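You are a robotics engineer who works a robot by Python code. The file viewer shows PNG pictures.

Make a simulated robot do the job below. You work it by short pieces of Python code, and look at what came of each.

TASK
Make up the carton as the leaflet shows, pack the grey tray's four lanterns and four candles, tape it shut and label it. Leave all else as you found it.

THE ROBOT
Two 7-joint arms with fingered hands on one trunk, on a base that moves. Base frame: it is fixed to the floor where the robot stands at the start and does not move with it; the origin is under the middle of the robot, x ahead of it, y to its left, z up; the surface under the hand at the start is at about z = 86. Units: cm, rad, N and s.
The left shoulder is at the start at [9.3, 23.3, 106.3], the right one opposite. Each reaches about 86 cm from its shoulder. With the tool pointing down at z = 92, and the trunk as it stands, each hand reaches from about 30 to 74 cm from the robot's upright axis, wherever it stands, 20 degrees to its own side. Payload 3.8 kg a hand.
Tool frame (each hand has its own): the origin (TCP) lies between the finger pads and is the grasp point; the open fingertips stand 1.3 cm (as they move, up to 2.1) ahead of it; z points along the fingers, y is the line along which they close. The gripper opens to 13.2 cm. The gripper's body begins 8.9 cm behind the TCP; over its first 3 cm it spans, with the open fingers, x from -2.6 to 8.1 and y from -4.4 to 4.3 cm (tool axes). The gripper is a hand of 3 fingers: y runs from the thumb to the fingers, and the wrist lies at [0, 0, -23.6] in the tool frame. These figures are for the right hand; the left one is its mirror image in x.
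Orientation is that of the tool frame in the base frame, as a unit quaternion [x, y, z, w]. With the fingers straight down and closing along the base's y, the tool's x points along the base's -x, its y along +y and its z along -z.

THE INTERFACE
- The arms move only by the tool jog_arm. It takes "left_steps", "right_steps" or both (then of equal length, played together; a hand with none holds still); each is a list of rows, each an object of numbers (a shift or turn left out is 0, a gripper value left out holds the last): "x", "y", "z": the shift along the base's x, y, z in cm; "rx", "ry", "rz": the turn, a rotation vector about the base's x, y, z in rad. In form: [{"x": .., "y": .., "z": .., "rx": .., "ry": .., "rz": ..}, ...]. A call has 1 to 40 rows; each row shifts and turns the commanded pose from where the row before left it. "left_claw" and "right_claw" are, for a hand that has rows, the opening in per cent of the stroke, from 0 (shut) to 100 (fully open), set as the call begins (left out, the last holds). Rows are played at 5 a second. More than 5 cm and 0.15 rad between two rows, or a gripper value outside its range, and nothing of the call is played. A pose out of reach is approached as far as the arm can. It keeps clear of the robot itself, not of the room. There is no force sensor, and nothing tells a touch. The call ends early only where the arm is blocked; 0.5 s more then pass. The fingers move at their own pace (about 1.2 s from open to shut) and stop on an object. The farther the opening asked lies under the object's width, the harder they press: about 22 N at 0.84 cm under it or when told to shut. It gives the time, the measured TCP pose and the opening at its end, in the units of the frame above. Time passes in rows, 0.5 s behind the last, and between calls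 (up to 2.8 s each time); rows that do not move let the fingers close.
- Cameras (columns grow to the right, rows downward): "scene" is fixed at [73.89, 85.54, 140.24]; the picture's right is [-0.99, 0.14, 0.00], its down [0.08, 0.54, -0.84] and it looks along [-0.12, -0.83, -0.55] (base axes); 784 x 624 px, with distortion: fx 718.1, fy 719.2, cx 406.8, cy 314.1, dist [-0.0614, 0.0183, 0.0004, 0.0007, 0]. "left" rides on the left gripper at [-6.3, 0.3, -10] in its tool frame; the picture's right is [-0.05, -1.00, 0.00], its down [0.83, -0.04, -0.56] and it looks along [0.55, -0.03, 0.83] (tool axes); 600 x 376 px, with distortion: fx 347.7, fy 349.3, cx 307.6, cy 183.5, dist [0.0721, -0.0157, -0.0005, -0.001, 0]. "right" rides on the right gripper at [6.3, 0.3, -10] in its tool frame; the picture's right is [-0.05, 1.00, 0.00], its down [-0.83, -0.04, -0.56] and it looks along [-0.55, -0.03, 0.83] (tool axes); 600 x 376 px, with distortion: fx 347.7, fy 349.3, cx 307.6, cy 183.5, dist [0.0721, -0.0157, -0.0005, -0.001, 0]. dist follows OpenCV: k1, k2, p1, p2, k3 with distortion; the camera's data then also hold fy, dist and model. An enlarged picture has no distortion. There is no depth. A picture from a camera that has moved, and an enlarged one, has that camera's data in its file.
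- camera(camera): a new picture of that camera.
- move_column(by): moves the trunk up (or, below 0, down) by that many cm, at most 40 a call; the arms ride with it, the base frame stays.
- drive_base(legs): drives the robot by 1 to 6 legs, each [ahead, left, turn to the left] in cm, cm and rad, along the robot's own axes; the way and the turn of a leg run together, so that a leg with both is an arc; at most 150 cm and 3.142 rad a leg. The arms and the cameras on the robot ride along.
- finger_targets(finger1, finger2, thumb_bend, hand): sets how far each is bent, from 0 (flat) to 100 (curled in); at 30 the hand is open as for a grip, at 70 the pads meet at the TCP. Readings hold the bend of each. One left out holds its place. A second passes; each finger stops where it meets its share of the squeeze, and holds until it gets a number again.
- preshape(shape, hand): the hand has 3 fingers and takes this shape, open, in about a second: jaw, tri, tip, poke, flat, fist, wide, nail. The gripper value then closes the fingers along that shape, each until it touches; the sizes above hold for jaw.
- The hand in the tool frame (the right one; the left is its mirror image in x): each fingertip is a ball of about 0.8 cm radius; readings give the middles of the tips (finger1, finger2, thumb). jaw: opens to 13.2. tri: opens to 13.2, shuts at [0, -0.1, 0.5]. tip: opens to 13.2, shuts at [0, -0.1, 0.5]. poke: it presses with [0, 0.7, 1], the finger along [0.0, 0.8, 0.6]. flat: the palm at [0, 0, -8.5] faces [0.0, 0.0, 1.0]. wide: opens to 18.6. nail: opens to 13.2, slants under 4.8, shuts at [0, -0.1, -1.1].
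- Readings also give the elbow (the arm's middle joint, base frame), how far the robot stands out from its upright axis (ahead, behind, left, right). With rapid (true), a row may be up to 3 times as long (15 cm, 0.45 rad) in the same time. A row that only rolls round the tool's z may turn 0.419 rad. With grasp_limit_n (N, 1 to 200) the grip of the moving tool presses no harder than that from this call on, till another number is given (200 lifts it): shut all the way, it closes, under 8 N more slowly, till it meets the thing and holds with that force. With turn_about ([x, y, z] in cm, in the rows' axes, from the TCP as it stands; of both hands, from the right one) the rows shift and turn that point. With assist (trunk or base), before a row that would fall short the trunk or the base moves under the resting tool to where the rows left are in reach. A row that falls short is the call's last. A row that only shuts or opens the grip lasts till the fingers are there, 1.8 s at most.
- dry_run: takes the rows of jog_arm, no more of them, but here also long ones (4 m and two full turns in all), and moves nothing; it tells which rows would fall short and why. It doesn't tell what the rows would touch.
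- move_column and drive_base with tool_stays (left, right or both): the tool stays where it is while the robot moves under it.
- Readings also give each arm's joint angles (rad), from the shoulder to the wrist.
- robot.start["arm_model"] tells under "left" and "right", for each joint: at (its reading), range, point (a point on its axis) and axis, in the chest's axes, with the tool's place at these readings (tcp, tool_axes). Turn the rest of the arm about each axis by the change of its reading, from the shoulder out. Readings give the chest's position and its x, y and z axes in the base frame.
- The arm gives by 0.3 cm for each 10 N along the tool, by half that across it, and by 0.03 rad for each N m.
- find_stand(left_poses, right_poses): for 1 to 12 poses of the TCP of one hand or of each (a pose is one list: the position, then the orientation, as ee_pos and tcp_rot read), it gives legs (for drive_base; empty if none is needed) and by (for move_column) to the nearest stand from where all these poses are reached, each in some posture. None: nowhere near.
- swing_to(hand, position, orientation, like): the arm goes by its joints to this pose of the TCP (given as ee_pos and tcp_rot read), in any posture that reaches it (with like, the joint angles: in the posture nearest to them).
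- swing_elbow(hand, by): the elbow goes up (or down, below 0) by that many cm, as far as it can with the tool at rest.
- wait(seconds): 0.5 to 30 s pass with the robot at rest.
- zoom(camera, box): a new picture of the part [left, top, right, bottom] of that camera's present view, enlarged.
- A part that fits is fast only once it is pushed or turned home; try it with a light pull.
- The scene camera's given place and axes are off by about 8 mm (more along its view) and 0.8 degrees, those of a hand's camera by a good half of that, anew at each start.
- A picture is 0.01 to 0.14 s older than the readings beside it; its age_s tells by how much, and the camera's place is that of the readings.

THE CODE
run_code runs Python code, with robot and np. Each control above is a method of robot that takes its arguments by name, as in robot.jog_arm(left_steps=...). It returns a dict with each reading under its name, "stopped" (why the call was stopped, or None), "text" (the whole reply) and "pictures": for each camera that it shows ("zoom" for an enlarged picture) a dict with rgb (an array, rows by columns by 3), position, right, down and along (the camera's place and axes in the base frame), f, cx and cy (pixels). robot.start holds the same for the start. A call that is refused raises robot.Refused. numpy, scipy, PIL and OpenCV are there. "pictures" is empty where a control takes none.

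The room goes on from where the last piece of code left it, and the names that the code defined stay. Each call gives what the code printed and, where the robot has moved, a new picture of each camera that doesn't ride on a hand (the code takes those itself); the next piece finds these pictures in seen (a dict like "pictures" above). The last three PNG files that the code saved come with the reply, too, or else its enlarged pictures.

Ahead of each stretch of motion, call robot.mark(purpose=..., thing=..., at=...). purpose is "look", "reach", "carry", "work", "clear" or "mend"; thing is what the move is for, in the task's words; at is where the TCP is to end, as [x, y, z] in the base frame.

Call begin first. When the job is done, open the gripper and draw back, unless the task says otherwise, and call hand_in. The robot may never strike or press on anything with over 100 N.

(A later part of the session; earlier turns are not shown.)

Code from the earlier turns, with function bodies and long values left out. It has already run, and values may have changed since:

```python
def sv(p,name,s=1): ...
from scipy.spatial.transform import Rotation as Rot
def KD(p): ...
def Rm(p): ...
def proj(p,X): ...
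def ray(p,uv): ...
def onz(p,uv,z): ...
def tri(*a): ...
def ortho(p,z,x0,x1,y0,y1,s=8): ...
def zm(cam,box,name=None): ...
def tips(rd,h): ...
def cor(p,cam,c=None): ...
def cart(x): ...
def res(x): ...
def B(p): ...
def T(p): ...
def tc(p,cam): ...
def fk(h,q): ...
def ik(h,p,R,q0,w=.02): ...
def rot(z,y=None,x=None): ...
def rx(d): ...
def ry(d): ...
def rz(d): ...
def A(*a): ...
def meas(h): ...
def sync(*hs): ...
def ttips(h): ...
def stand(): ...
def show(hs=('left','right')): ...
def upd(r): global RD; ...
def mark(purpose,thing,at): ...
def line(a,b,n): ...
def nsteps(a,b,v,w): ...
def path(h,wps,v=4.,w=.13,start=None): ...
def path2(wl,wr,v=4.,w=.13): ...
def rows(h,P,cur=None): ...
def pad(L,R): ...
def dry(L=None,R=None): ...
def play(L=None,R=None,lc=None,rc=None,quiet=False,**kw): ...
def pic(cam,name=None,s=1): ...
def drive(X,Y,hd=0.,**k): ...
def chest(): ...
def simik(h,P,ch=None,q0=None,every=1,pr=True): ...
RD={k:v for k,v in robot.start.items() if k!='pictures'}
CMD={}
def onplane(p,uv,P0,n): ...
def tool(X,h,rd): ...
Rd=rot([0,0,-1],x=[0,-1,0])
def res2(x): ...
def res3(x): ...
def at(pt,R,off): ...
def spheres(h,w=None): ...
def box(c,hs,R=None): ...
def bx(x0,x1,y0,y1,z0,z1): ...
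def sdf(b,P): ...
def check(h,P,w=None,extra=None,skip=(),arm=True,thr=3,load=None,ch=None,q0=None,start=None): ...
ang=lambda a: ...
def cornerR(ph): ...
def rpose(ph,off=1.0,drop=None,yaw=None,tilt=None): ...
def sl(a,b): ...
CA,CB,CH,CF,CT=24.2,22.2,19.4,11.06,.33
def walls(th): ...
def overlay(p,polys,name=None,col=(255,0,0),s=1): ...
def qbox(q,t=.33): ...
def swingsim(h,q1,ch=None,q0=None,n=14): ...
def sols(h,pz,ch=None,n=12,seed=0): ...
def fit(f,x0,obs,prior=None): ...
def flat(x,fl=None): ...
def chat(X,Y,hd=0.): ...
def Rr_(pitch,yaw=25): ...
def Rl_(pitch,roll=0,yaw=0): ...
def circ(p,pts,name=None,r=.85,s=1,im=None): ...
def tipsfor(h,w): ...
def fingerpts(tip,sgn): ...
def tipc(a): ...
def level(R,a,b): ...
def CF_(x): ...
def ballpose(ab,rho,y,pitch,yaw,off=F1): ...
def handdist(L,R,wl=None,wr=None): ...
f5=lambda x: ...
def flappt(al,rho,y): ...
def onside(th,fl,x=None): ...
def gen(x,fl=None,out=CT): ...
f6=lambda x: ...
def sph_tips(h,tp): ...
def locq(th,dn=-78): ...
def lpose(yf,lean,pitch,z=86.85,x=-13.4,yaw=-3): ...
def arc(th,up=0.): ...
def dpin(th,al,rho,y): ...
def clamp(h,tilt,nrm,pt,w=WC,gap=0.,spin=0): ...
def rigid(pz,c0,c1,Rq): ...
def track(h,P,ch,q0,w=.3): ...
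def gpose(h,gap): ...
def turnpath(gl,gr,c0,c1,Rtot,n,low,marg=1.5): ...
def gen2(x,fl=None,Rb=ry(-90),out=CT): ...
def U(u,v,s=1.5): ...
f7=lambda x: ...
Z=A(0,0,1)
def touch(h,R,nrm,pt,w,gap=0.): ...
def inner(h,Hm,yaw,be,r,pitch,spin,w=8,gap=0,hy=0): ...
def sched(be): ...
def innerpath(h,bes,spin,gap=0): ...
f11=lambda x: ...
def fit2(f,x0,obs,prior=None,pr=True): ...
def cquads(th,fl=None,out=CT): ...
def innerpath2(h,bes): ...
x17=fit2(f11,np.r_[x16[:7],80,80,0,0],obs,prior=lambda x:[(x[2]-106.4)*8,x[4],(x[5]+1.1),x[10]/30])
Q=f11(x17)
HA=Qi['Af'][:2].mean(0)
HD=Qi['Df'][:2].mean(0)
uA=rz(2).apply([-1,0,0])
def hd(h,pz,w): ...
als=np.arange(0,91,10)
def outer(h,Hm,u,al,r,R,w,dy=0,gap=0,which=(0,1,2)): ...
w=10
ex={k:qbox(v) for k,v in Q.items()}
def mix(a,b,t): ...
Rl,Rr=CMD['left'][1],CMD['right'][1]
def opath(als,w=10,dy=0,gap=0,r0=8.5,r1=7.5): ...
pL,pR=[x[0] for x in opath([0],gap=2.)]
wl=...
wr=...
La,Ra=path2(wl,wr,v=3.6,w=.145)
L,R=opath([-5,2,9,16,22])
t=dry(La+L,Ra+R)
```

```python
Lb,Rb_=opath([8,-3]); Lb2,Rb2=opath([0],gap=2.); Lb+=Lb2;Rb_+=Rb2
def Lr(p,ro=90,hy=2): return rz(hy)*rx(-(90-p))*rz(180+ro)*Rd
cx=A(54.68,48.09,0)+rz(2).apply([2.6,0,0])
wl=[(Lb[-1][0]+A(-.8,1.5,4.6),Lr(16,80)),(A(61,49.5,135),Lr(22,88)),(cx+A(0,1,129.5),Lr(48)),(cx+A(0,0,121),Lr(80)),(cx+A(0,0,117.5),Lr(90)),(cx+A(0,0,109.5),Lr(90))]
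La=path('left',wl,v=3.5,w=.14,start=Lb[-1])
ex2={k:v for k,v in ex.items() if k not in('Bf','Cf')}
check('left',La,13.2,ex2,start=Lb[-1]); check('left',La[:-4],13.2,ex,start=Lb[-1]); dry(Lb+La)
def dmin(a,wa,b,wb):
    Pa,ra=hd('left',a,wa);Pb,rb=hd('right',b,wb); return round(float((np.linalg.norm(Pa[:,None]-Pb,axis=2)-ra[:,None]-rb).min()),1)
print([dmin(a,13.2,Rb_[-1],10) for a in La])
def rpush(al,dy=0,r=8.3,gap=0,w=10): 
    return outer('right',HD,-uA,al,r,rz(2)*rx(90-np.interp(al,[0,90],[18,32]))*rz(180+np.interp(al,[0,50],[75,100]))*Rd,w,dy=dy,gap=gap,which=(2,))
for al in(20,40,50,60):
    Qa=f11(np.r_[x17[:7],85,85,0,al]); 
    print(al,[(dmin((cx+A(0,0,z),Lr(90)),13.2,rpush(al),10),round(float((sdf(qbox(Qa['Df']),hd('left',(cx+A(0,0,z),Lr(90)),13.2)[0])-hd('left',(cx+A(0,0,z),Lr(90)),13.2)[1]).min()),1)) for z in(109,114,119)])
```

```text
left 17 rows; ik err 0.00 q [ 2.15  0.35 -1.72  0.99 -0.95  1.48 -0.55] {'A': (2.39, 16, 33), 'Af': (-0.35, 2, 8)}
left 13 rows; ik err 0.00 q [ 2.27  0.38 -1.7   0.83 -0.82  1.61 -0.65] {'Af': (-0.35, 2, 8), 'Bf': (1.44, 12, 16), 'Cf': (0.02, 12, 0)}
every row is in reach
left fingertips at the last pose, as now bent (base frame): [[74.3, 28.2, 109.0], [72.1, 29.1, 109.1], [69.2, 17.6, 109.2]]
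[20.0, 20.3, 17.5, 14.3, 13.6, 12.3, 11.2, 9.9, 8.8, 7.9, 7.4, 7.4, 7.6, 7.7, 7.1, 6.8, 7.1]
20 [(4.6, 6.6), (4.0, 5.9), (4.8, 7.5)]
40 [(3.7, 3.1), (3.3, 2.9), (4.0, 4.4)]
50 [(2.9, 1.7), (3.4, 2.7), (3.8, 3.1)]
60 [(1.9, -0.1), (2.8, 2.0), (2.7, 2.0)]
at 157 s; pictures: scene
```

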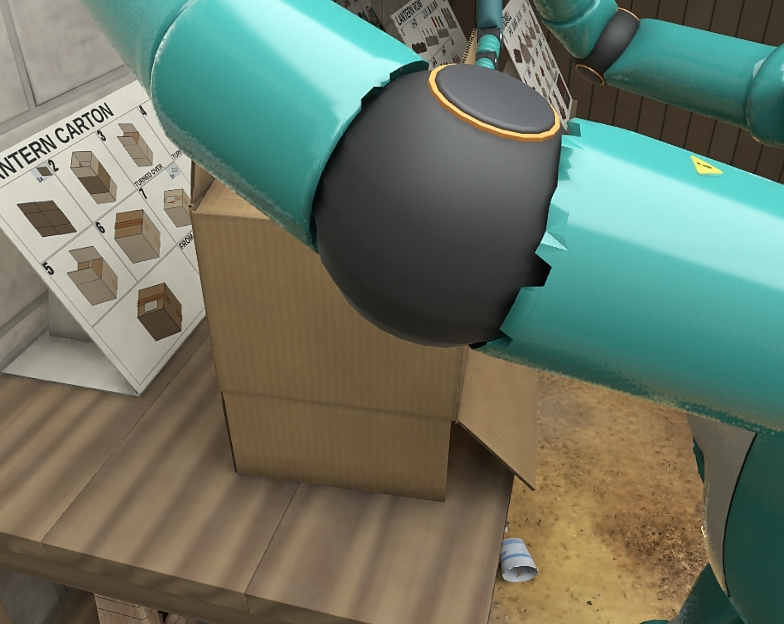

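```python
cx=A(54.68,48.09,0)+rz(2).apply([2.2,0,0])
wl=[(Lb[-1][0]+A(-.3,1.,5.4),Lr(15,80)),(A(62,49.5,135.6),Lr(20,88)),(cx+A(.5,1,131),Lr(42)),(cx+A(0,0,122.5),Lr(78)),(cx+A(0,0,119.5),Lr(88))]
La=path('left',wl,v=3.5,w=.14,start=Lb[-1])
check('left',La,10,ex,start=Lb[-1]); t=dry(Lb+La); assert 'every row' in t
mark('mend','carton bottom flaps',La[-1][0])
play(Lb+La[:5],Rb_,quiet=True)
play(La[5:],None,100)
pl=tc(pic('left','l.png'),'left'); pr=tc(pic('right','r.png'),'right')
```

```text
left 14 rows; ik err 0.00 q [ 2.3   0.33 -1.74  0.78 -0.8   1.65 -0.66] {'Af': (0.93, 0, 12), 'Bf': (0.95, 13, 16), 'Cf': (0.41, 13, 0)}
every row is in reach
left fingertips at the last pose, as now bent (base frame): [[73.9, 28.3, 118.8], [71.7, 29.2, 118.9], [68.8, 17.7, 119.4]]
t 161.5 stopped None stand [ 7.49 54.7  -0.  ]
left [ 56.67  48.19 119.84] err [-0.21  0.02  0.34] rerr [ 0.09  0.24 -0.17] w 13.2 q [ 2.29  0.34 -1.7   0.79 -0.83  1.67 -0.65] elb [ 36.44  70.3  137.65]
at 161 s; pictures: scene, l.png, r.png
```

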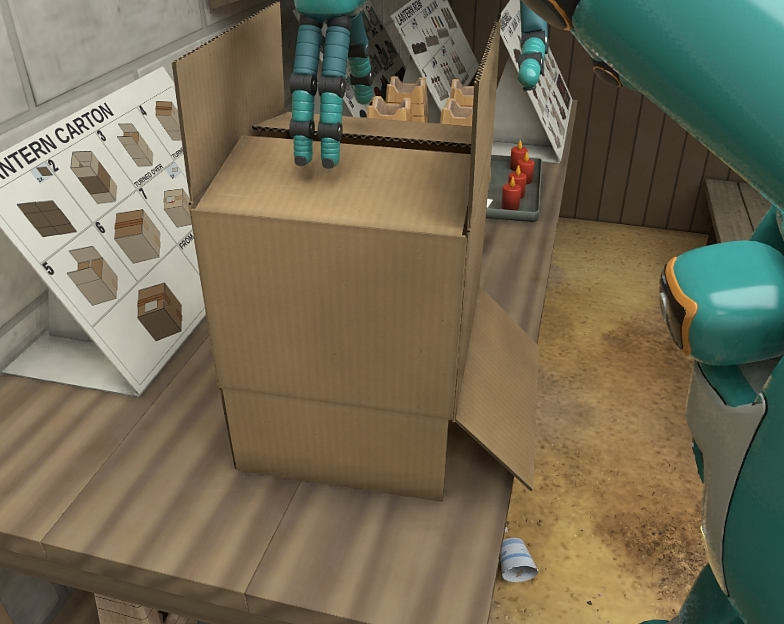

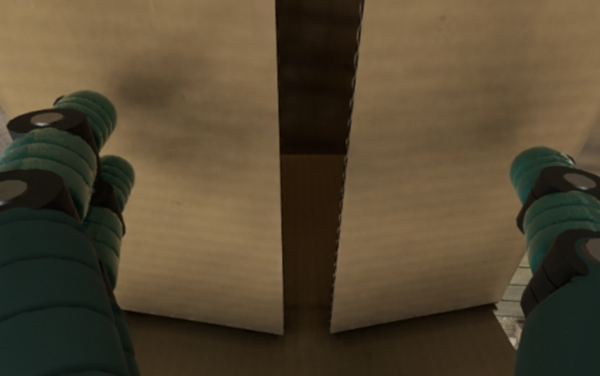

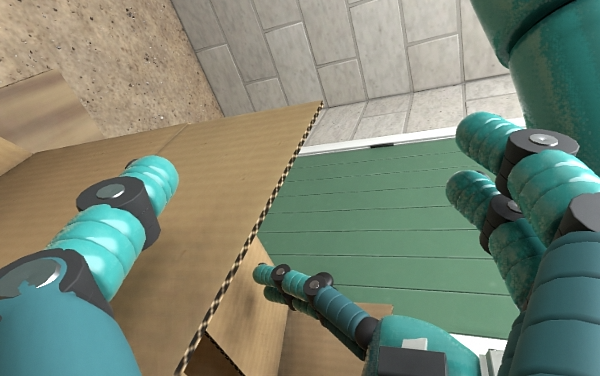

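```python
ps=tc(seen['scene'],'scene')
obs=[(ps,'Cn',3,(238,469)),(ps,'Cn',2,(443,500)),(ps,'C',0,(220,388)),(ps,'C',1,(452,421)),(ps,'C',3,(195,209)),(ps,'C',2,(464,238)),(ps,'Af',2,(174,61)),(ps,'Af',3,(279,2)),(ps,'Cf',3,(242,136)),(ps,'Bf',3,(252,127)),(ps,'Df',2,(476,84)),(ps,'Df',3,(500,21)),(pl,'Cf',2,(284,335)),(pl,'Bf',2,(331,333)),(pl,'Cf',(2,3),(275,3)),(pl,'Bf',(2,3),(365,3))]
x18=fit2(f11,x17,obs,prior=lambda x:[(x[2]-106.4)*8,x[4],(x[5]+1.1)])
Qi=gen2(x18,out=0); HA=Qi['Af'][:2].mean(0); HD=Qi['Df'][:2].mean(0); uA=rz(x18[3]).apply([-1,0,0]); c0=(HA+HD)/2*A(1,1,0); print(c0)
assert np.linalg.norm(c0-A(54.68,48.09,0))<.8
cx=c0-uA*2.2
mark('work','carton short bottom flaps',cx+A(0,0,109.5))
play(path('left',[(cx+A(0,0,117),Lr(90)),(cx+A(0,0,109.3),Lr(90))],v=2))
r=upd(robot.preshape(shape='wide',hand='left')); print(ttips('left'),RD['left_bend'],meas('left')[0]-CMD['left'][0])
pl=tc(pic('left','l.png'),'left')
```

```text
fit [ 55.46  47.99 106.36   4.    -0.19  -1.    90.03  80.5   80.16   1.98   2.04] res [-0.9  0.4 -0.6  0.9  0.1 -0.4 -0.1 -1.  -1.5  0.5  0.8 -0.3  0.2  1.2 -0.2  0.1  0.6 -0.1  0.3  0.2  0.4  0.1 -0.3 -3.5  0.3  0.3 -0.9  0.5  1.1  0.1 -0.3
 -0.2  0.1]
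[55.29 48.02  0.  ]
t 163.1 stopped None stand [ 7.49 54.72 -0.  ]
left [ 57.51  48.26 109.72] err [0.03 0.09 0.42] rerr [-0.18 -0.27 -0.03] w 12.9 q [ 2.17  0.35 -1.75  0.98 -0.92  1.47 -0.57] elb [ 38.74  71.37 134.41]
[[ 58.32  58.13 110.28]
 [ 55.89  57.94 110.17]
 [ 57.86  38.67 110.55]] [6.0, 7.0, 0.0] [-0.01  0.12  0.09]
at 164 s; pictures: scene, l.png
```

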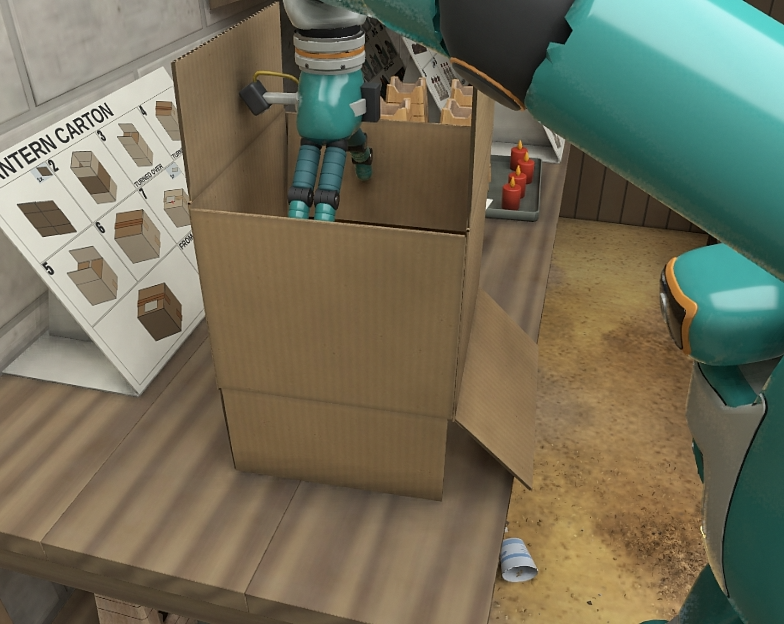

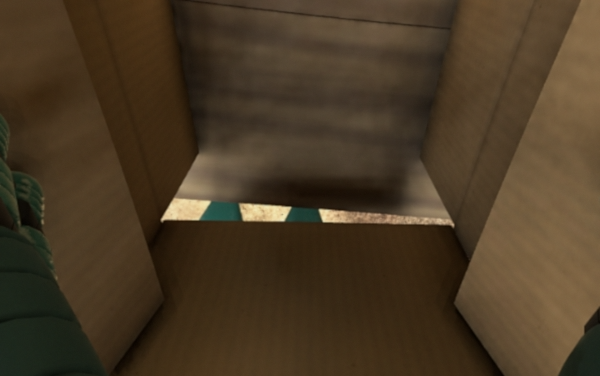

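```python
def rpush(al,dy=0,r=8.3,gap=0,w=10): 
    return outer('right',HD,-uA,al,r,rz(x18[3])*rx(90-np.interp(al,[0,90],[18,32]))*rz(180+np.interp(al,[0,50],[78,100]))*Rd,w,dy=dy,gap=gap,which=(2,))
R=[rpush(0,gap=.5)]+[rpush(a) for a in(5,13,22,32,42,52)]
print([dmin(CMD['left'],19,b,10) for b in R]); t=dry(None,R); assert 'every row' in t
mark('work','carton near long bottom flap',R[-1][0])
play(None,R)
pr=tc(pic('right','r.png'),'right')
```

```text
[5.9, 5.2, 4.9, 4.4, 3.8, 3.2, 2.2]
every row is in reach
right fingertips at the last pose, as now bent (base frame): [[62.9, 31.0, 131.9], [65.3, 30.6, 132.2], [64.4, 25.4, 121.7]]
t 166.1 stopped None stand [ 7.48 54.71 -0.  ]
right [ 48.38  49.62 127.87] err [-0.49 -0.14  0.59] rerr [ 0.79  1.66 -0.53] w 9.99 q [ 1.29  0.95 -0.35  1.75  2.17 -1.33 -0.61] elb [ 35.85  11.72 117.47]
at 166 s; pictures: scene, r.png
```

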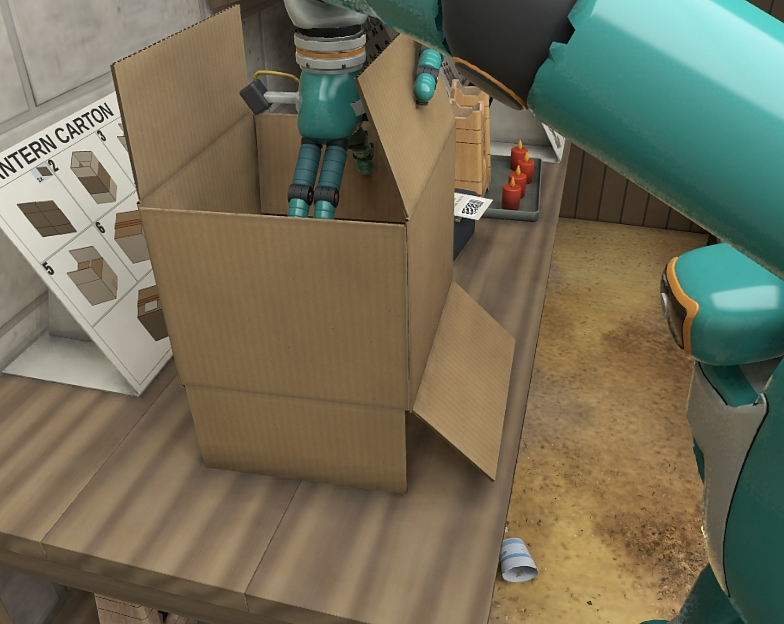

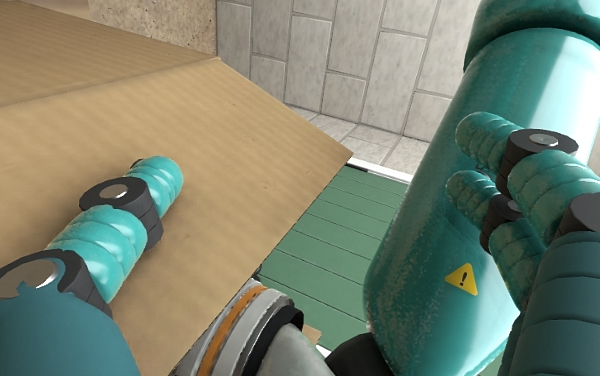

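```python
ps=tc(seen['scene'],'scene'); pl=tc(pic('left','l.png'),'left')
obs=[(ps,'Cn',3,(206,465)),(ps,'Cn',2,(405,492)),(ps,'C',0,(184,384)),(ps,'C',1,(410,411)),(ps,'C',3,(142,208)),(ps,'C',2,(406,225)),(ps,'Af',2,(111,65)),(ps,'Af',3,(240,4)),(ps,'Df',2,(358,77)),(ps,'Df',3,(402,33)),(ps,'B',3,(256,114)),(pr,'Df',2,(353,153)),(pr,'Df',1,(218,57))]
x19=fit2(f11,x18,obs,prior=lambda x:[(x[7]-160)/10,(x[8]-160)/10,(x[6]-90)/2])
Q=f11(x19);print({k:v[:,2].round(2) for k,v in Q.items() if 'n' in k})
_=overlay(ps,[Q[k] for k in Q if k not in('Bf','Cf')],'s.png',s=1.5)
print(meas('left')[0]-CMD['left'][0],ttips('left'))
```

```text
fit [ 59.32  48.23 106.44   2.37  -0.09   1.07  89.24 160.   160.     1.18  20.32] res [  0.1   0.8   1.6   1.7  -0.3  -0.2  -0.4   0.    0.2  -0.3   0.3   0.8   1.4  -0.6  -1.1   0.2  -0.4   0.9  11.8 -11.2  -0.5  -1.   -0.3   1.2  -0.1   0.5
   0.    0.   -0.4]
{'An': array([96.54, 96.52, 85.46, 85.48]), 'Bn': array([96.96, 97.36, 86.3 , 85.9 ]), 'Cn': array([96.94, 97.34, 86.28, 85.88]), 'Dn': array([97.19, 97.18, 89.5 , 89.52])}
[-0.05  0.1   0.14] [[ 58.23  58.4  110.61]
 [ 55.83  58.23 110.52]
 [ 57.75  38.1  111.04]]
at 166 s; pictures: l.png, s.png
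```

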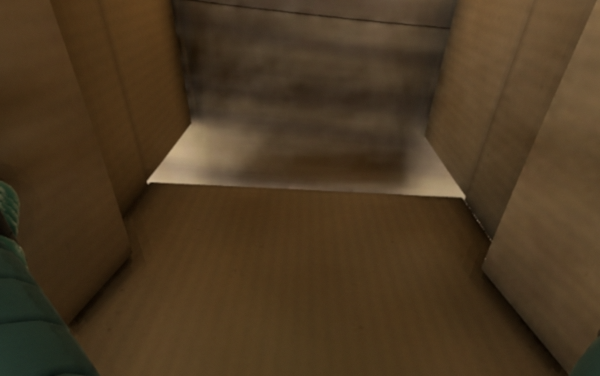

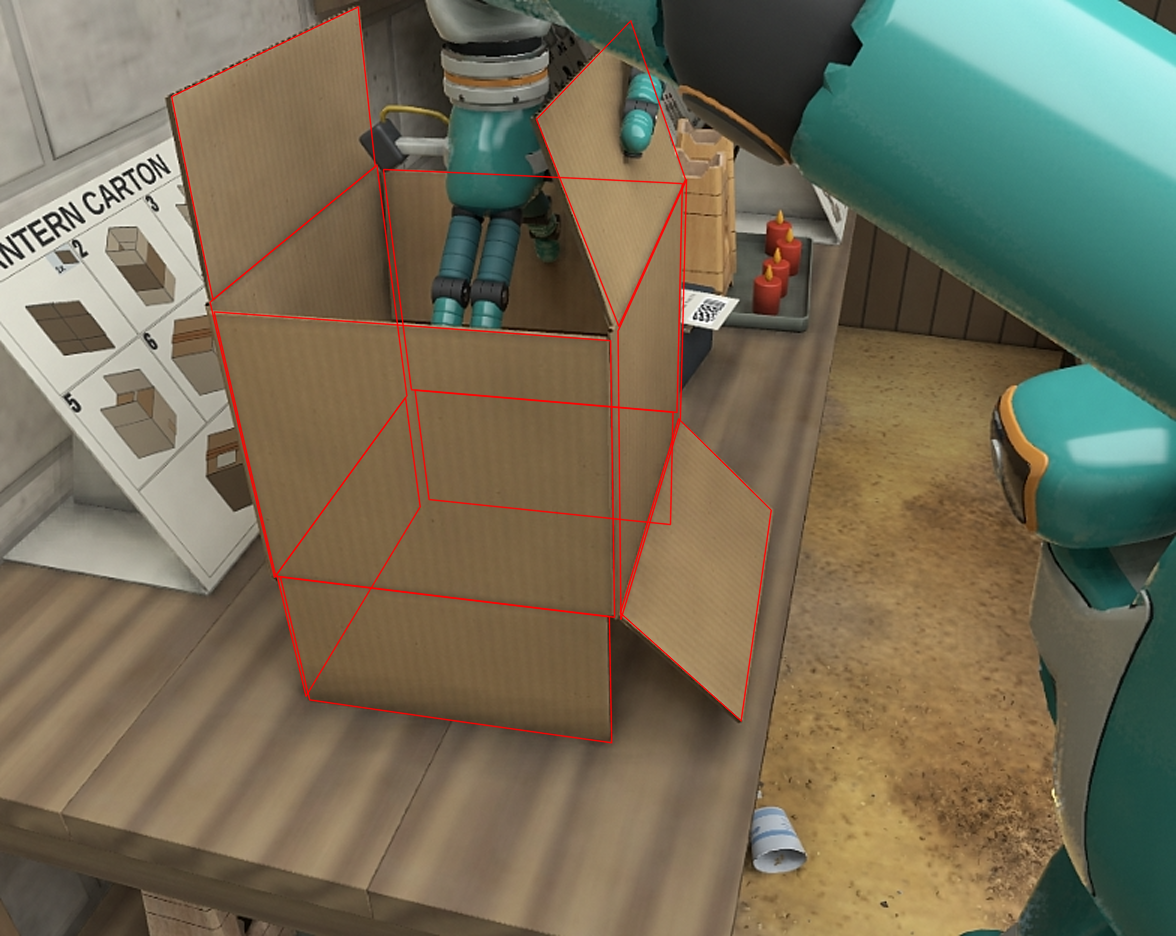

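```python
zm('scene',[330,140,470,250],'a.png'); zm('right',[150,200,430,376],'b.png'); zm('scene',[150,360,450,520],'c.png');pass
```

```text
at 166 s; pictures: a.png, b.png, c.png
```

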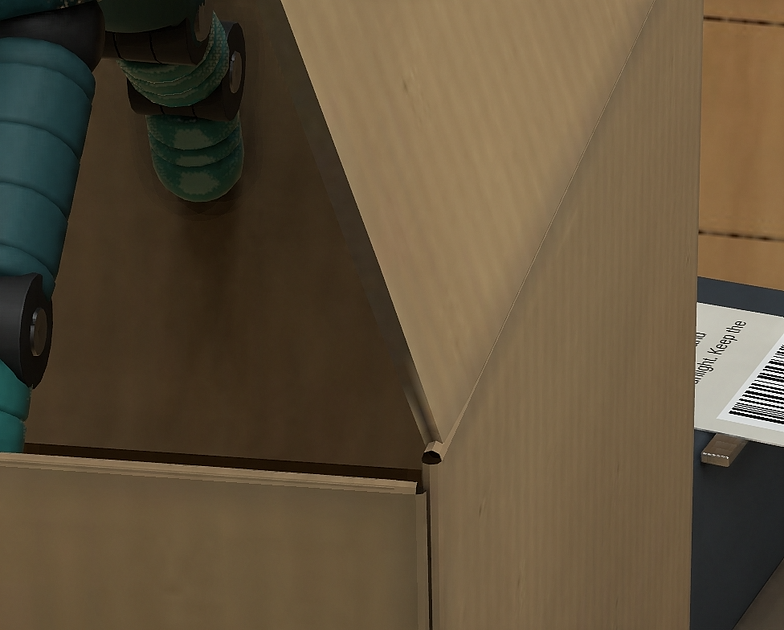

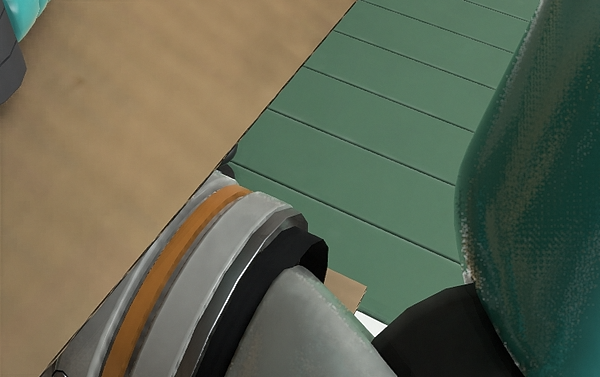

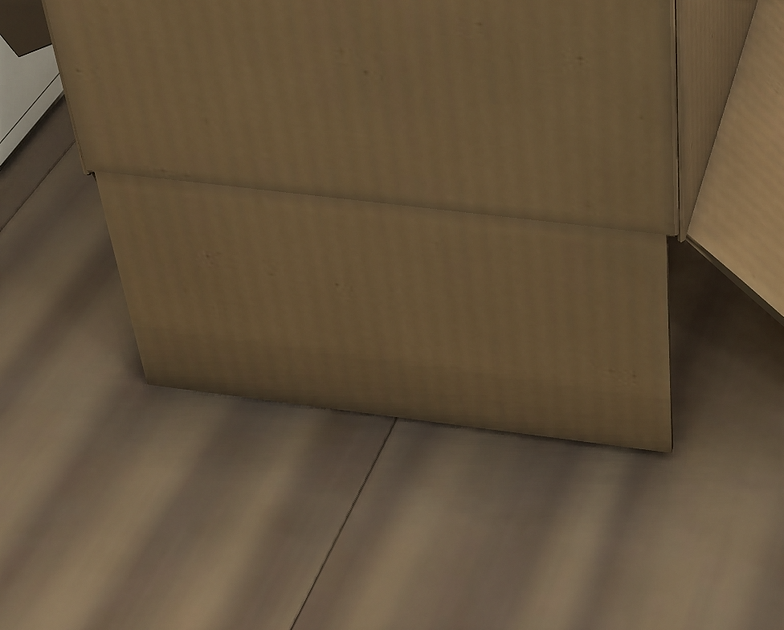

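```python
show(); print(RD['text'])
c,Rc=chest()
pts=[c+Rc@p for p in fk('left',np.array(RD['left_joint angles']))[2]]; print(np.round(pts,1))
P,r=hd('right',meas('right'),10)
seg=np.linspace(pts[3],pts[5],40); d=np.linalg.norm(P[:,None]-seg,axis=2).min(1)-r; print('right hand to left forearm axis',d.min(),d.argmin(),P[d.argmin()])
P2,r2=hd('left',meas('left'),19); dd=sdf(qbox(Q['Df']),P2)-r2; print(dd.min(),dd.argmin())
dd=sdf(qbox(Q['Df']),P)-r; print(np.round(dd,1),ttips('right'),Q['Df'])
zm('scene',[260,0,560,200],'a.png'); pic('right','r.png',1.5);pass
```

```text
t 166.1 stopped None stand [ 7.48 54.71 -0.  ]
left [ 57.43  48.27 109.44] err [-0.05  0.1   0.14] rerr [-0.11 -0.02  0.08] w 18.43 q [ 2.17  0.35 -1.75  0.98 -0.92  1.47 -0.57] elb [ 38.74  71.37 134.41]
right [ 48.38  49.62 127.87] err [-0.49 -0.14  0.59] rerr [ 0.79  1.66 -0.53] w 9.99 q [ 1.29  0.95 -0.35  1.75  2.17 -1.33 -0.61] elb [ 35.85  11.72 117.47]
time_s: 166.1
left_ee_pos: [71.38, 23.1, 109.44]
left_tcp_rot: [0.174, 0.985, -0.001, 0.0]
left_width: 18.43
left_shape: wide
left_bend: [3.0, 4.0, 0.0]
left_fingertips: [[-1.17, 10.09, -1.19], [1.24, 10.01, -1.1], [0.05, -10.18, -1.58]]
left_joint angles: [2.166, 0.349, -1.747, 0.983, -0.916, 1.471, -0.569]
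left_elbow: [62.76, 51.53, 134.41]
right_ee_pos: [63.5, 27.76, 127.87]
right_tcp_rot: [0.071, 0.841, 0.522, 0.121]
right_width: 9.99
right_shape: jaw
right_bend: [40.0, 39.0, 40.0]
right_fingertips: [[1.24, 5.76, 0.44], [-1.21, 5.76, 0.6], [0.02, -5.65, 0.4]]
right_joint angles: [1.293, 0.946, -0.346, 1.747, 2.168, -1.332, -0.613]
right_elbow: [37.62, -2.64, 117.47]
right hand out of reach, approached as far as the arm can: row 7 (row 7: the arm would meet the other arm; short by 0.6 cm and 0.035 rad)
right joints allow a turn about the tool's z of: [0.0, -0.873]
trunk travel left (down, up): [-48.2, 0.0]
robot x, y, heading: [27.53, 47.87, -0.387]
stands out: [58.5, 28.0, 30.5, 51.0]
chest position: [25.81, 48.59, 118.41]
chest axes: [[0.9197, -0.3752, -0.1156], [0.3777, 0.9259, 0.0], [0.107, -0.0437, 0.9933]]
[[  7.6  72.1 118.2]
 [  9.7  78.1 121. ]
 [ 18.2  76.9 125.4]
 [ 38.5  71.5 134.3]
 [ 45.9  64.9 135.2]
 [ 57.3  48.3 133.2]
 [ 57.3  48.3 127.7]]
right hand to left forearm axis 3.326254622094734 8 [ 48.51  52.61 133.01]
1.494123452903664 30
[ 7.3  7.6  7.8  8.3  8.4  8.3  8.1  7.7  6.2  6.6  6.9  7.4  7.5  7.5  7.3  7.  -0.   0.  -0.1  0.3  0.4  1.1  1.7  2.2  2.4  3.2  4.   4.8  5.5  6.4  4.7
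  6.7  9.1  9.1  8.2  5.6] [[ 46.13  52.21 132.68]
 [ 48.52  52.69 132.93]
 [ 49.31  47.67 122.64]] [[ 48.6   35.85 116.47]
 [ 47.63  59.39 116.45]
 [ 51.66  59.57 126.75]
 [ 52.63  36.03 126.77]]
at 166 s; pictures: a.png, r.png
```

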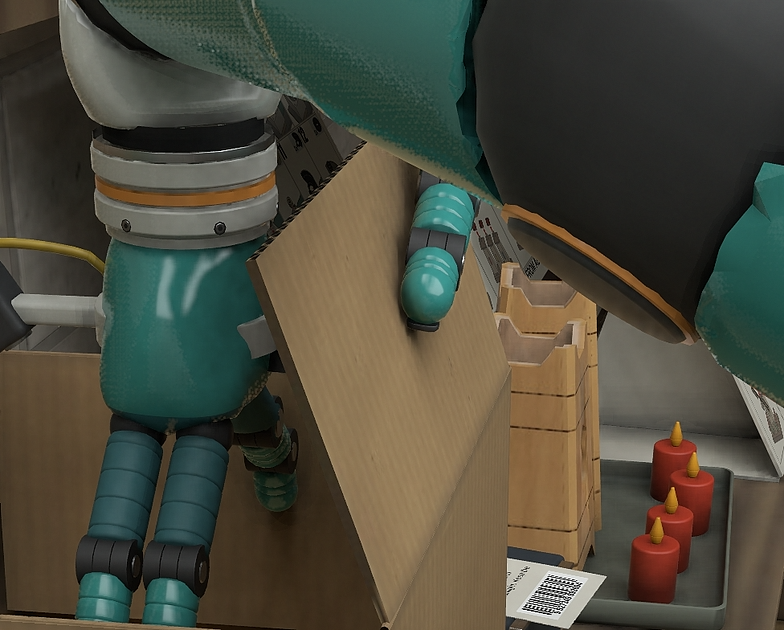

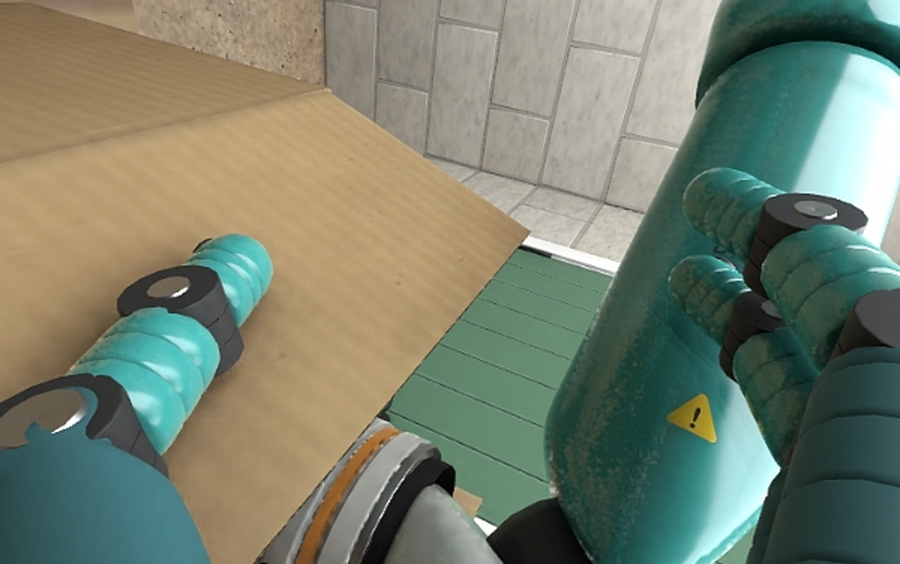

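```python
_play=play
def play(L=None,R=None,lc=None,rc=None,quiet=False,**kw):
    ok=_play(L,R,lc,rc,quiet,**kw)
    for l in RD['text'].split('\n'):
        if 'out of reach' in l or 'short' in l: print('!!',l); ok=False
    return ok
sync('right')
P=path('left',[(CMD['left'][0]+A(1,0,5),None),(A(59.3,48.4,120.5),Lr(86))],v=2.5)
mark('clear','carton short bottom flaps',P[-1][0])
play(P,None,60)
pl=tc(pic('left','l.png'),'left'); pr=tc(pic('right','r.png'),'right')
```

```text
t 168.2 stopped None stand [ 7.49 54.72 -0.  ]
left [ 59.28  48.44 120.52] err [-0.02  0.04  0.02] rerr [ 0.04 -0.   -0.05] w 11.21 q [ 2.25  0.27 -1.67  0.56 -0.87  1.74 -0.76] elb [ 36.56  68.45 135.75]
at 168 s; pictures: scene, l.png, r.png
```

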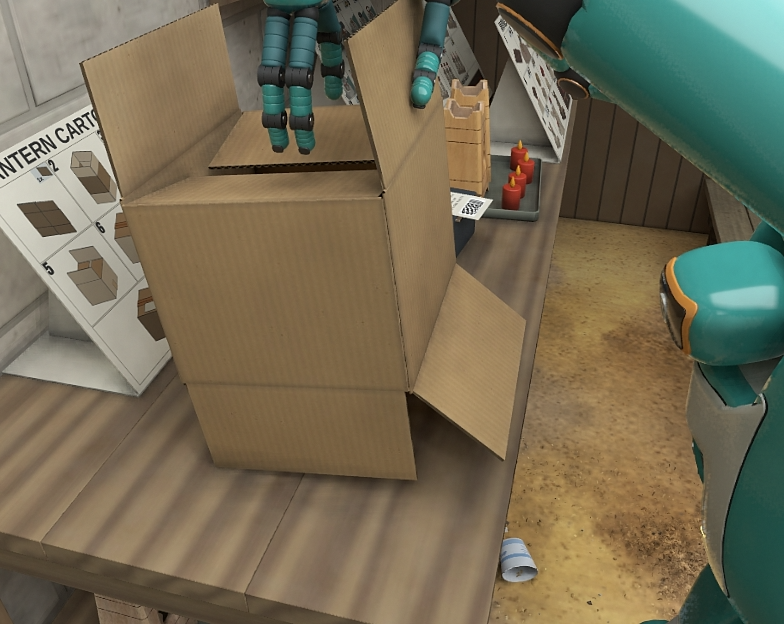

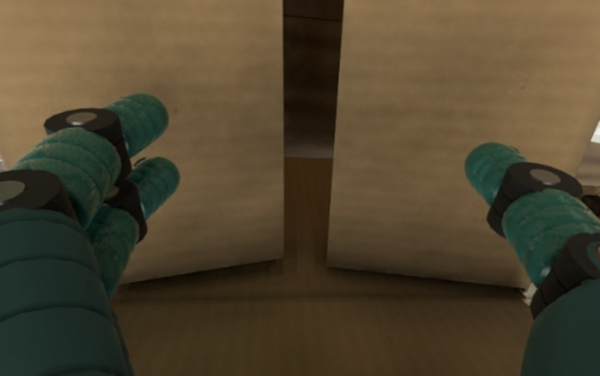

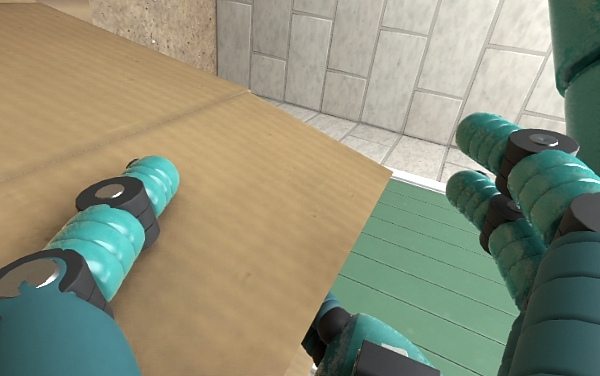

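```python
pr0,Rr0=CMD['right']
R=path('right',[(pr0+A(-3,0,.3),None,.8),(pr0+A(-9.5,0,2),rpush(0)[1],2.2)])
L=path('left',[(A(59.3,48.6,123),Lr(76)),(A(58.5,51,130),Lr(42))],v=2.,w=.13)
mark('mend','carton',R[-1][0])
play(L,R)
ps=tc(pic('scene','s.png',1.5),'scene');pl=tc(pic('left','l.png'),'left'); pr=tc(pic('right','r.png'),'right')
```

```text
t 170.3 stopped None stand [ 7.49 54.7  -0.  ]
left [ 58.41  50.95 130.22] err [-0.09 -0.05  0.22] rerr [ 0.11 -0.16 -0.1 ] w 11.11 q [ 2.1   0.86 -1.4   1.17 -0.6   1.21 -0.73] elb [ 36.74  87.6  136.49]
right [ 38.97  49.64 129.61] err [ 0.09  0.02 -0.26] rerr [-0.1  -0.16  0.07] w 10.1 q [ 1.16  1.12 -0.23  2.11  2.29 -1.06 -0.12] elb [ 31.4    6.75 117.31]
at 170 s; pictures: scene, s.png, l.png, r.png
```

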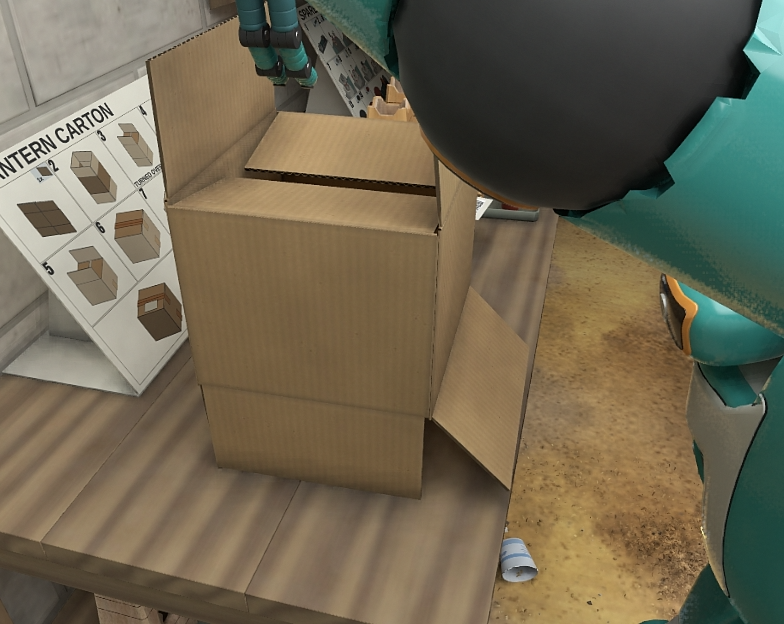

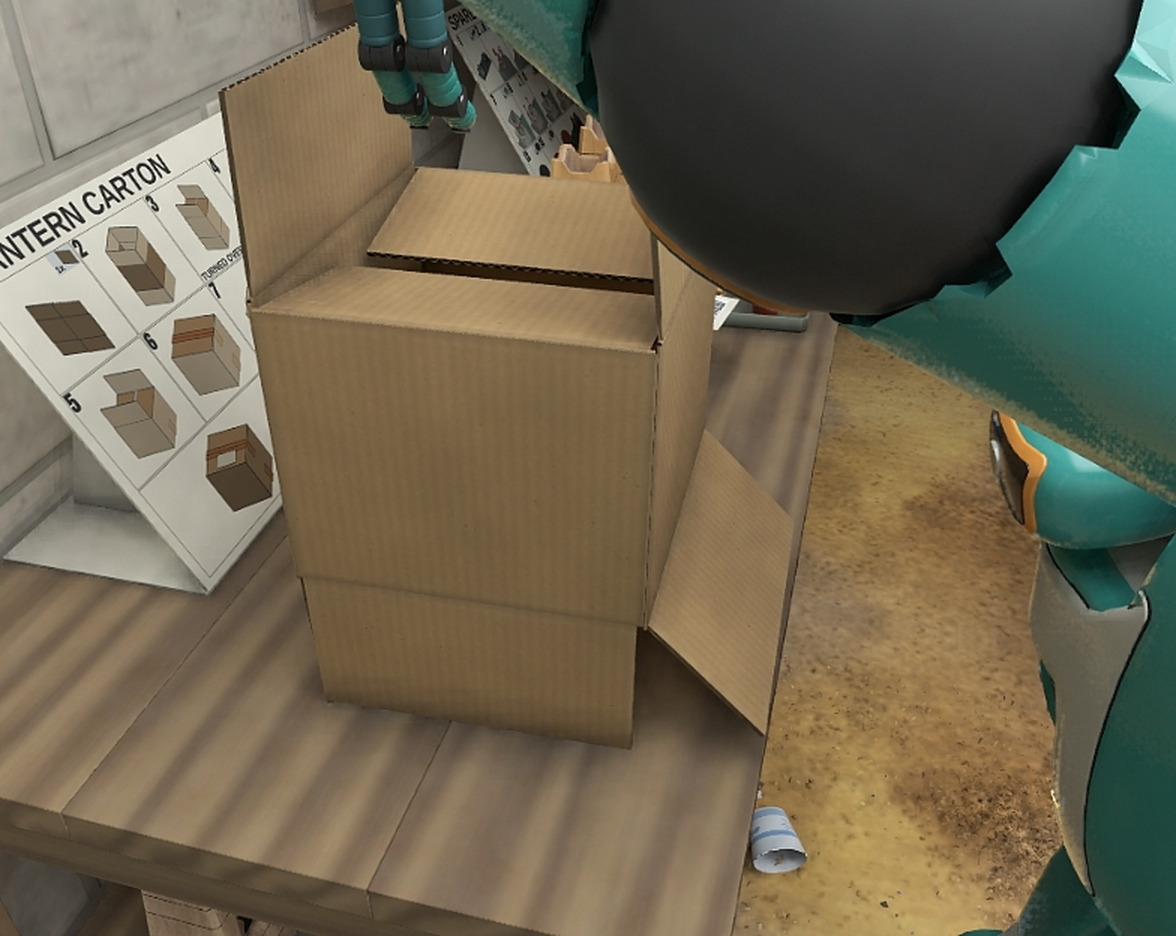

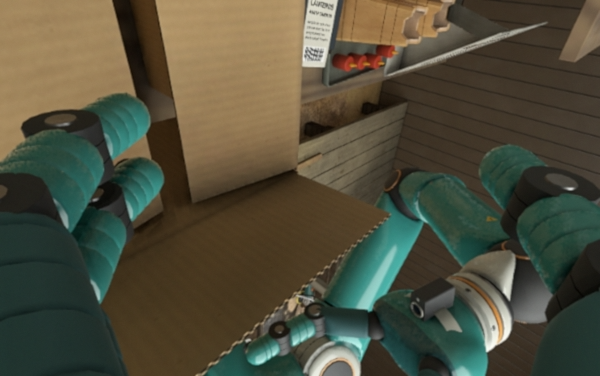

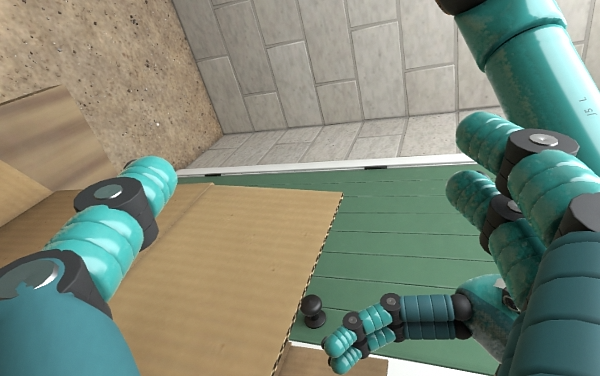

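```python
obs=[(ps,'Cn',3,U(328,701)),(ps,'Cn',2,U(631,748)),(ps,'C',0,U(299,577)),(ps,'C',1,U(643,627)),(ps,'C',3,U(252,310)),(ps,'C',2,U(654,352)),(ps,'Af',2,U(219,93)),(ps,'Bf',3,U(367,252)),(ps,'Bf',0,U(417,168)),(ps,'Cf',3,U(345,266)),(pr,'Df',2,(341,192)),(pr,'Df',1,(214,184)),(pl,'Bf',2,(191,203)),(pl,'Bf',1,(298,169))]
x20=fit2(f11,np.r_[x18[:7],100,100,0,0],obs,prior=lambda x:[(x[2]-106.4)*4])
Q=f11(x20); ex={k:qbox(v) for k,v in Q.items()}
Qi=gen2(x20,out=0); HA=Qi['Af'][:2].mean(0); HD=Qi['Df'][:2].mean(0); uA=rz(x20[3]).apply([-1,0,0]); print(HA,HD)
def opath(als,gap=0,r0=8.5,r1=7.5,dy=0):
    L=[];R=[]
    for al in als:
        p=np.interp(al,[0,90],[14,32]); rr=np.interp(al,[0,90],[r0,r1]); ro=np.interp(al,[0,50],[72,90])
        L.append(outer('left',HA,uA,al,rr,rz(x20[3])*rx(-(90-p))*rz(180+ro)*Rd,9.3,dy=dy,gap=gap,which=(1,)))
        R.append(outer('right',HD,-uA,al,rr,rz(x20[3])*rx(90-p)*rz(180+ro)*Rd,10,dy=dy,gap=gap,which=(2,)))
    return L,R
pL,pR=[x[0] for x in opath([0],gap=1.8)]
wl=[(A(61,50,134.6),Lr(20,86)),(pL[0]+A(-.8,1.2,5.2),Lr(14,76)),pL]
La=path('left',wl,v=3.5,w=.14); L,R=opath([-3,5,14,24,35,46,57,68,78,86,90])
check('left',La,9.3,ex); dry(La+L,path('right',[pR],v=.5)[:len(La)][:1]*0+line(CMD['right'],pR,len(La))+R)
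print([dmin(a,9.3,b,10) for a,b in zip(L,R)])
```

```text
fit [ 57.08  48.2  106.37   1.47   0.05  -0.62  88.56 102.24 102.27   1.3    5.56] res [-0.1 -0.2  0.6  1.3  0.4 -0.1 -0.2 -0.  -0.3  0.2  0.2  0.1 -0.  -0.1 -0.4  0.1  1.2 -1.  -0.9  0.   1.4 -0.1 -1.   0.3  0.1 -0.  -0.3 -0.5 -0.1]
[ 68.06  48.76 116.19] [ 45.89  47.63 115.95]
left 8 rows; ik err 0.24 q [ 1.91  0.41 -1.16  0.25 -0.38  1.37 -1.56] {'Af': (1.12, 6, 10)}
every row is in reach
left fingertips at the last pose, as now bent (base frame): [[76.8, 21.9, 116.6], [74.5, 22.7, 116.6], [73.3, 16.0, 127.6]]
right fingertips at the last pose, as now bent (base frame): [[68.8, 30.4, 126.7], [71.1, 29.7, 126.7], [67.7, 24.1, 116.9]]
[15.8, 14.1, 12.8, 11.4, 9.9, 8.3, 6.5, 4.8, 3.7, 3.1, 3.0]
at 170 s; pictures: scene
```

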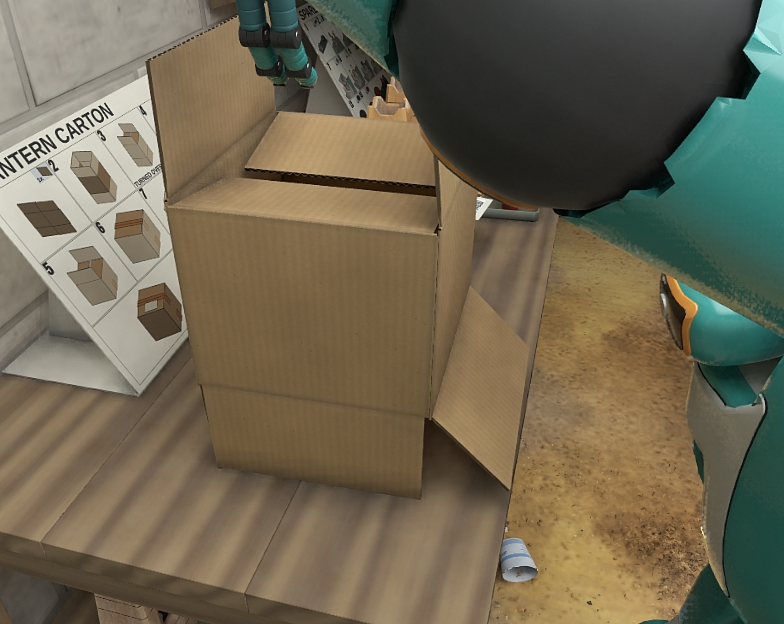

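```python
mark('reach','carton long bottom flaps',La[-1][0])
ok=play(La,line(CMD['right'],pR,len(La)),50,None,quiet=True)
if ok:
    mark('work','carton long bottom flaps',R[7][0])
    play(L[:8],R[:8])
pl=tc(pic('left','l.png'),'left'); pr=tc(pic('right','r.png'),'right')
```

```text
!! left hand out of reach, approached as far as the arm can: row 6 (row 6: the arm is stretched; short by 0.4 cm and 0.0 rad)
at 174 s; pictures: scene, l.png, r.png
```

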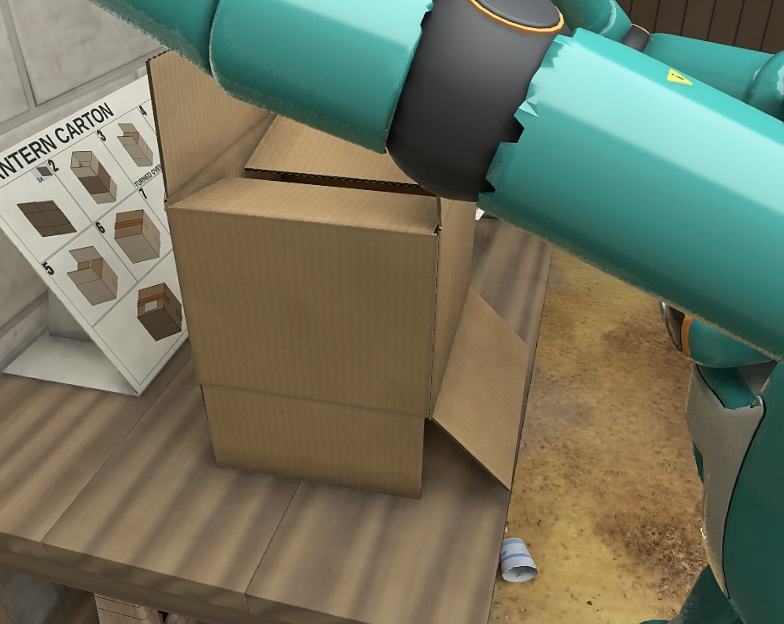

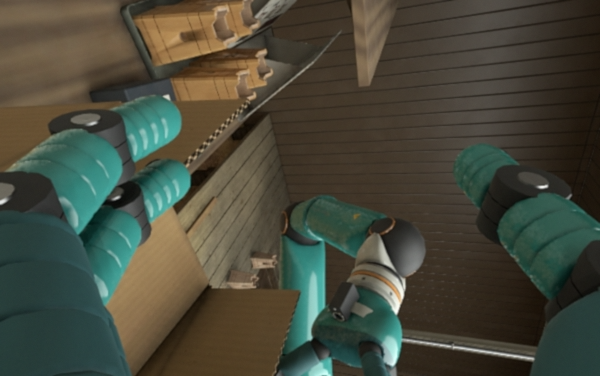

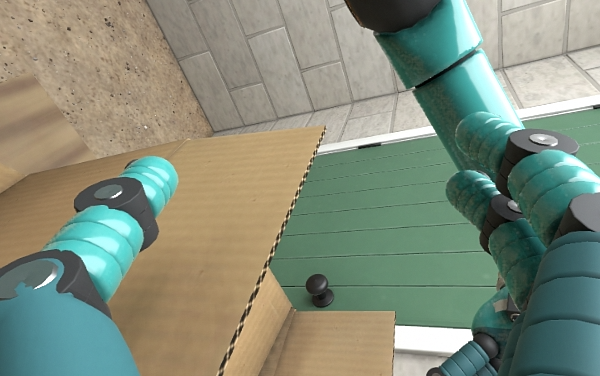

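```python
def play(L=None,R=None,lc=None,rc=None,quiet=False,**kw):
    L,R=pad(L,R); n=len(L or R); hs=[h for h,P in(('left',L),('right',R)) if P]
    for i in range(0,n,40):
        k=dict(kw)
        for h,P,c in(('left',L,lc),('right',R,rc)):
            if P:
                k[h+'_steps']=rows(h,P[i:i+40])
                if c is not None and i==0: k[h+'_claw']=float(c)
        r=upd(robot.jog_arm(**k))
        for h,P in(('left',L),('right',R)):
            if P: CMD[h]=P[i:i+40][-1]
        bad=[l for l in r['text'].split('\n') if 'out of reach' in l]
        if r['stopped'] or bad:
            print('!!',r['stopped'],bad); show(); sync(*hs); return False
    if not quiet: show(hs)
    return True
sync(); show(); print(ttips('left'),Q['Af'])
def opath(als,gap=0,r0=8.5,r1=7.5,dy=0):
    L=[];R=[]
    for al in als:
        p=np.interp(al,[0,90],[14,32]); rr=np.interp(al,[0,90],[r0,r1]); ro=np.interp(al,[0,50],[72,90]); 
        L.append(outer('left',HA,uA,al,rr,rz(x20[3]+np.interp(al,[0,30],[4,0]))*rx(-(90-np.interp(al,[0,90],[8,32])))*rz(180+np.interp(al,[0,50],[68,90]))*Rd,9.3,dy=dy,gap=gap,which=(1,)))
        R.append(outer('right',HD,-uA,al,rr,rz(x20[3])*rx(90-p)*rz(180+ro)*Rd,10,dy=dy,gap=gap,which=(2,)))
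    return L,R
pL,pR=[x[0] for x in opath([0],gap=1.5)]
La=path('left',[(pL[0]+A(0,.3,4.3),pL[1]),pL],v=2.5); L,R=opath([-5,4,14,24,35,46,57,68,78,86,90])
check('left',La,9.3,ex); check('left',La+L,9.3); t=dry(La+L,line(CMD['right'],pR,len(La))+R)
```

```text
t 174.3 stopped None stand [ 7.49 54.72 -0.  ]
left [ 69.18  49.21 135.47] err [0. 0. 0.] rerr [0. 0. 0.] w 9.22 q [ 2.    0.46 -1.17  0.26 -0.38  1.41 -1.39] elb [ 40.62  76.06 131.33]
right [ 43.5   48.8  129.64] err [0. 0. 0.] rerr [0. 0. 0.] w 10.1 q [ 1.15  1.1  -0.26  2.    2.3  -1.06 -0.15] elb [ 31.75   7.07 116.16]
[[ 71.55  50.14 130.52]
 [ 69.27  50.1  129.98]
 [ 68.    47.44 140.49]] [[ 68.69  36.99 116.19]
 [ 68.09  60.54 116.21]
 [ 67.72  60.53 127.26]
 [ 68.32  36.97 127.25]]
left 4 rows; ik err 0.00 q [ 1.75  0.64 -1.04  0.82 -0.44  1.01 -1.51] {'Af': (0.05, 3, 15)}
left 15 rows; ik err 0.00 q [ 1.83  0.75 -1.22  1.21 -0.71  1.   -0.81] {}
every row is in reach
left fingertips at the last pose, as now bent (base frame): [[76.7, 21.3, 117.4], [74.4, 22.2, 117.4], [73.5, 16.5, 126.7]]
right fingertips at the last pose, as now bent (base frame): [[68.7, 30.5, 127.0], [70.9, 29.8, 127.0], [67.5, 24.2, 117.2]]
at 174 s; pictures: scene
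```

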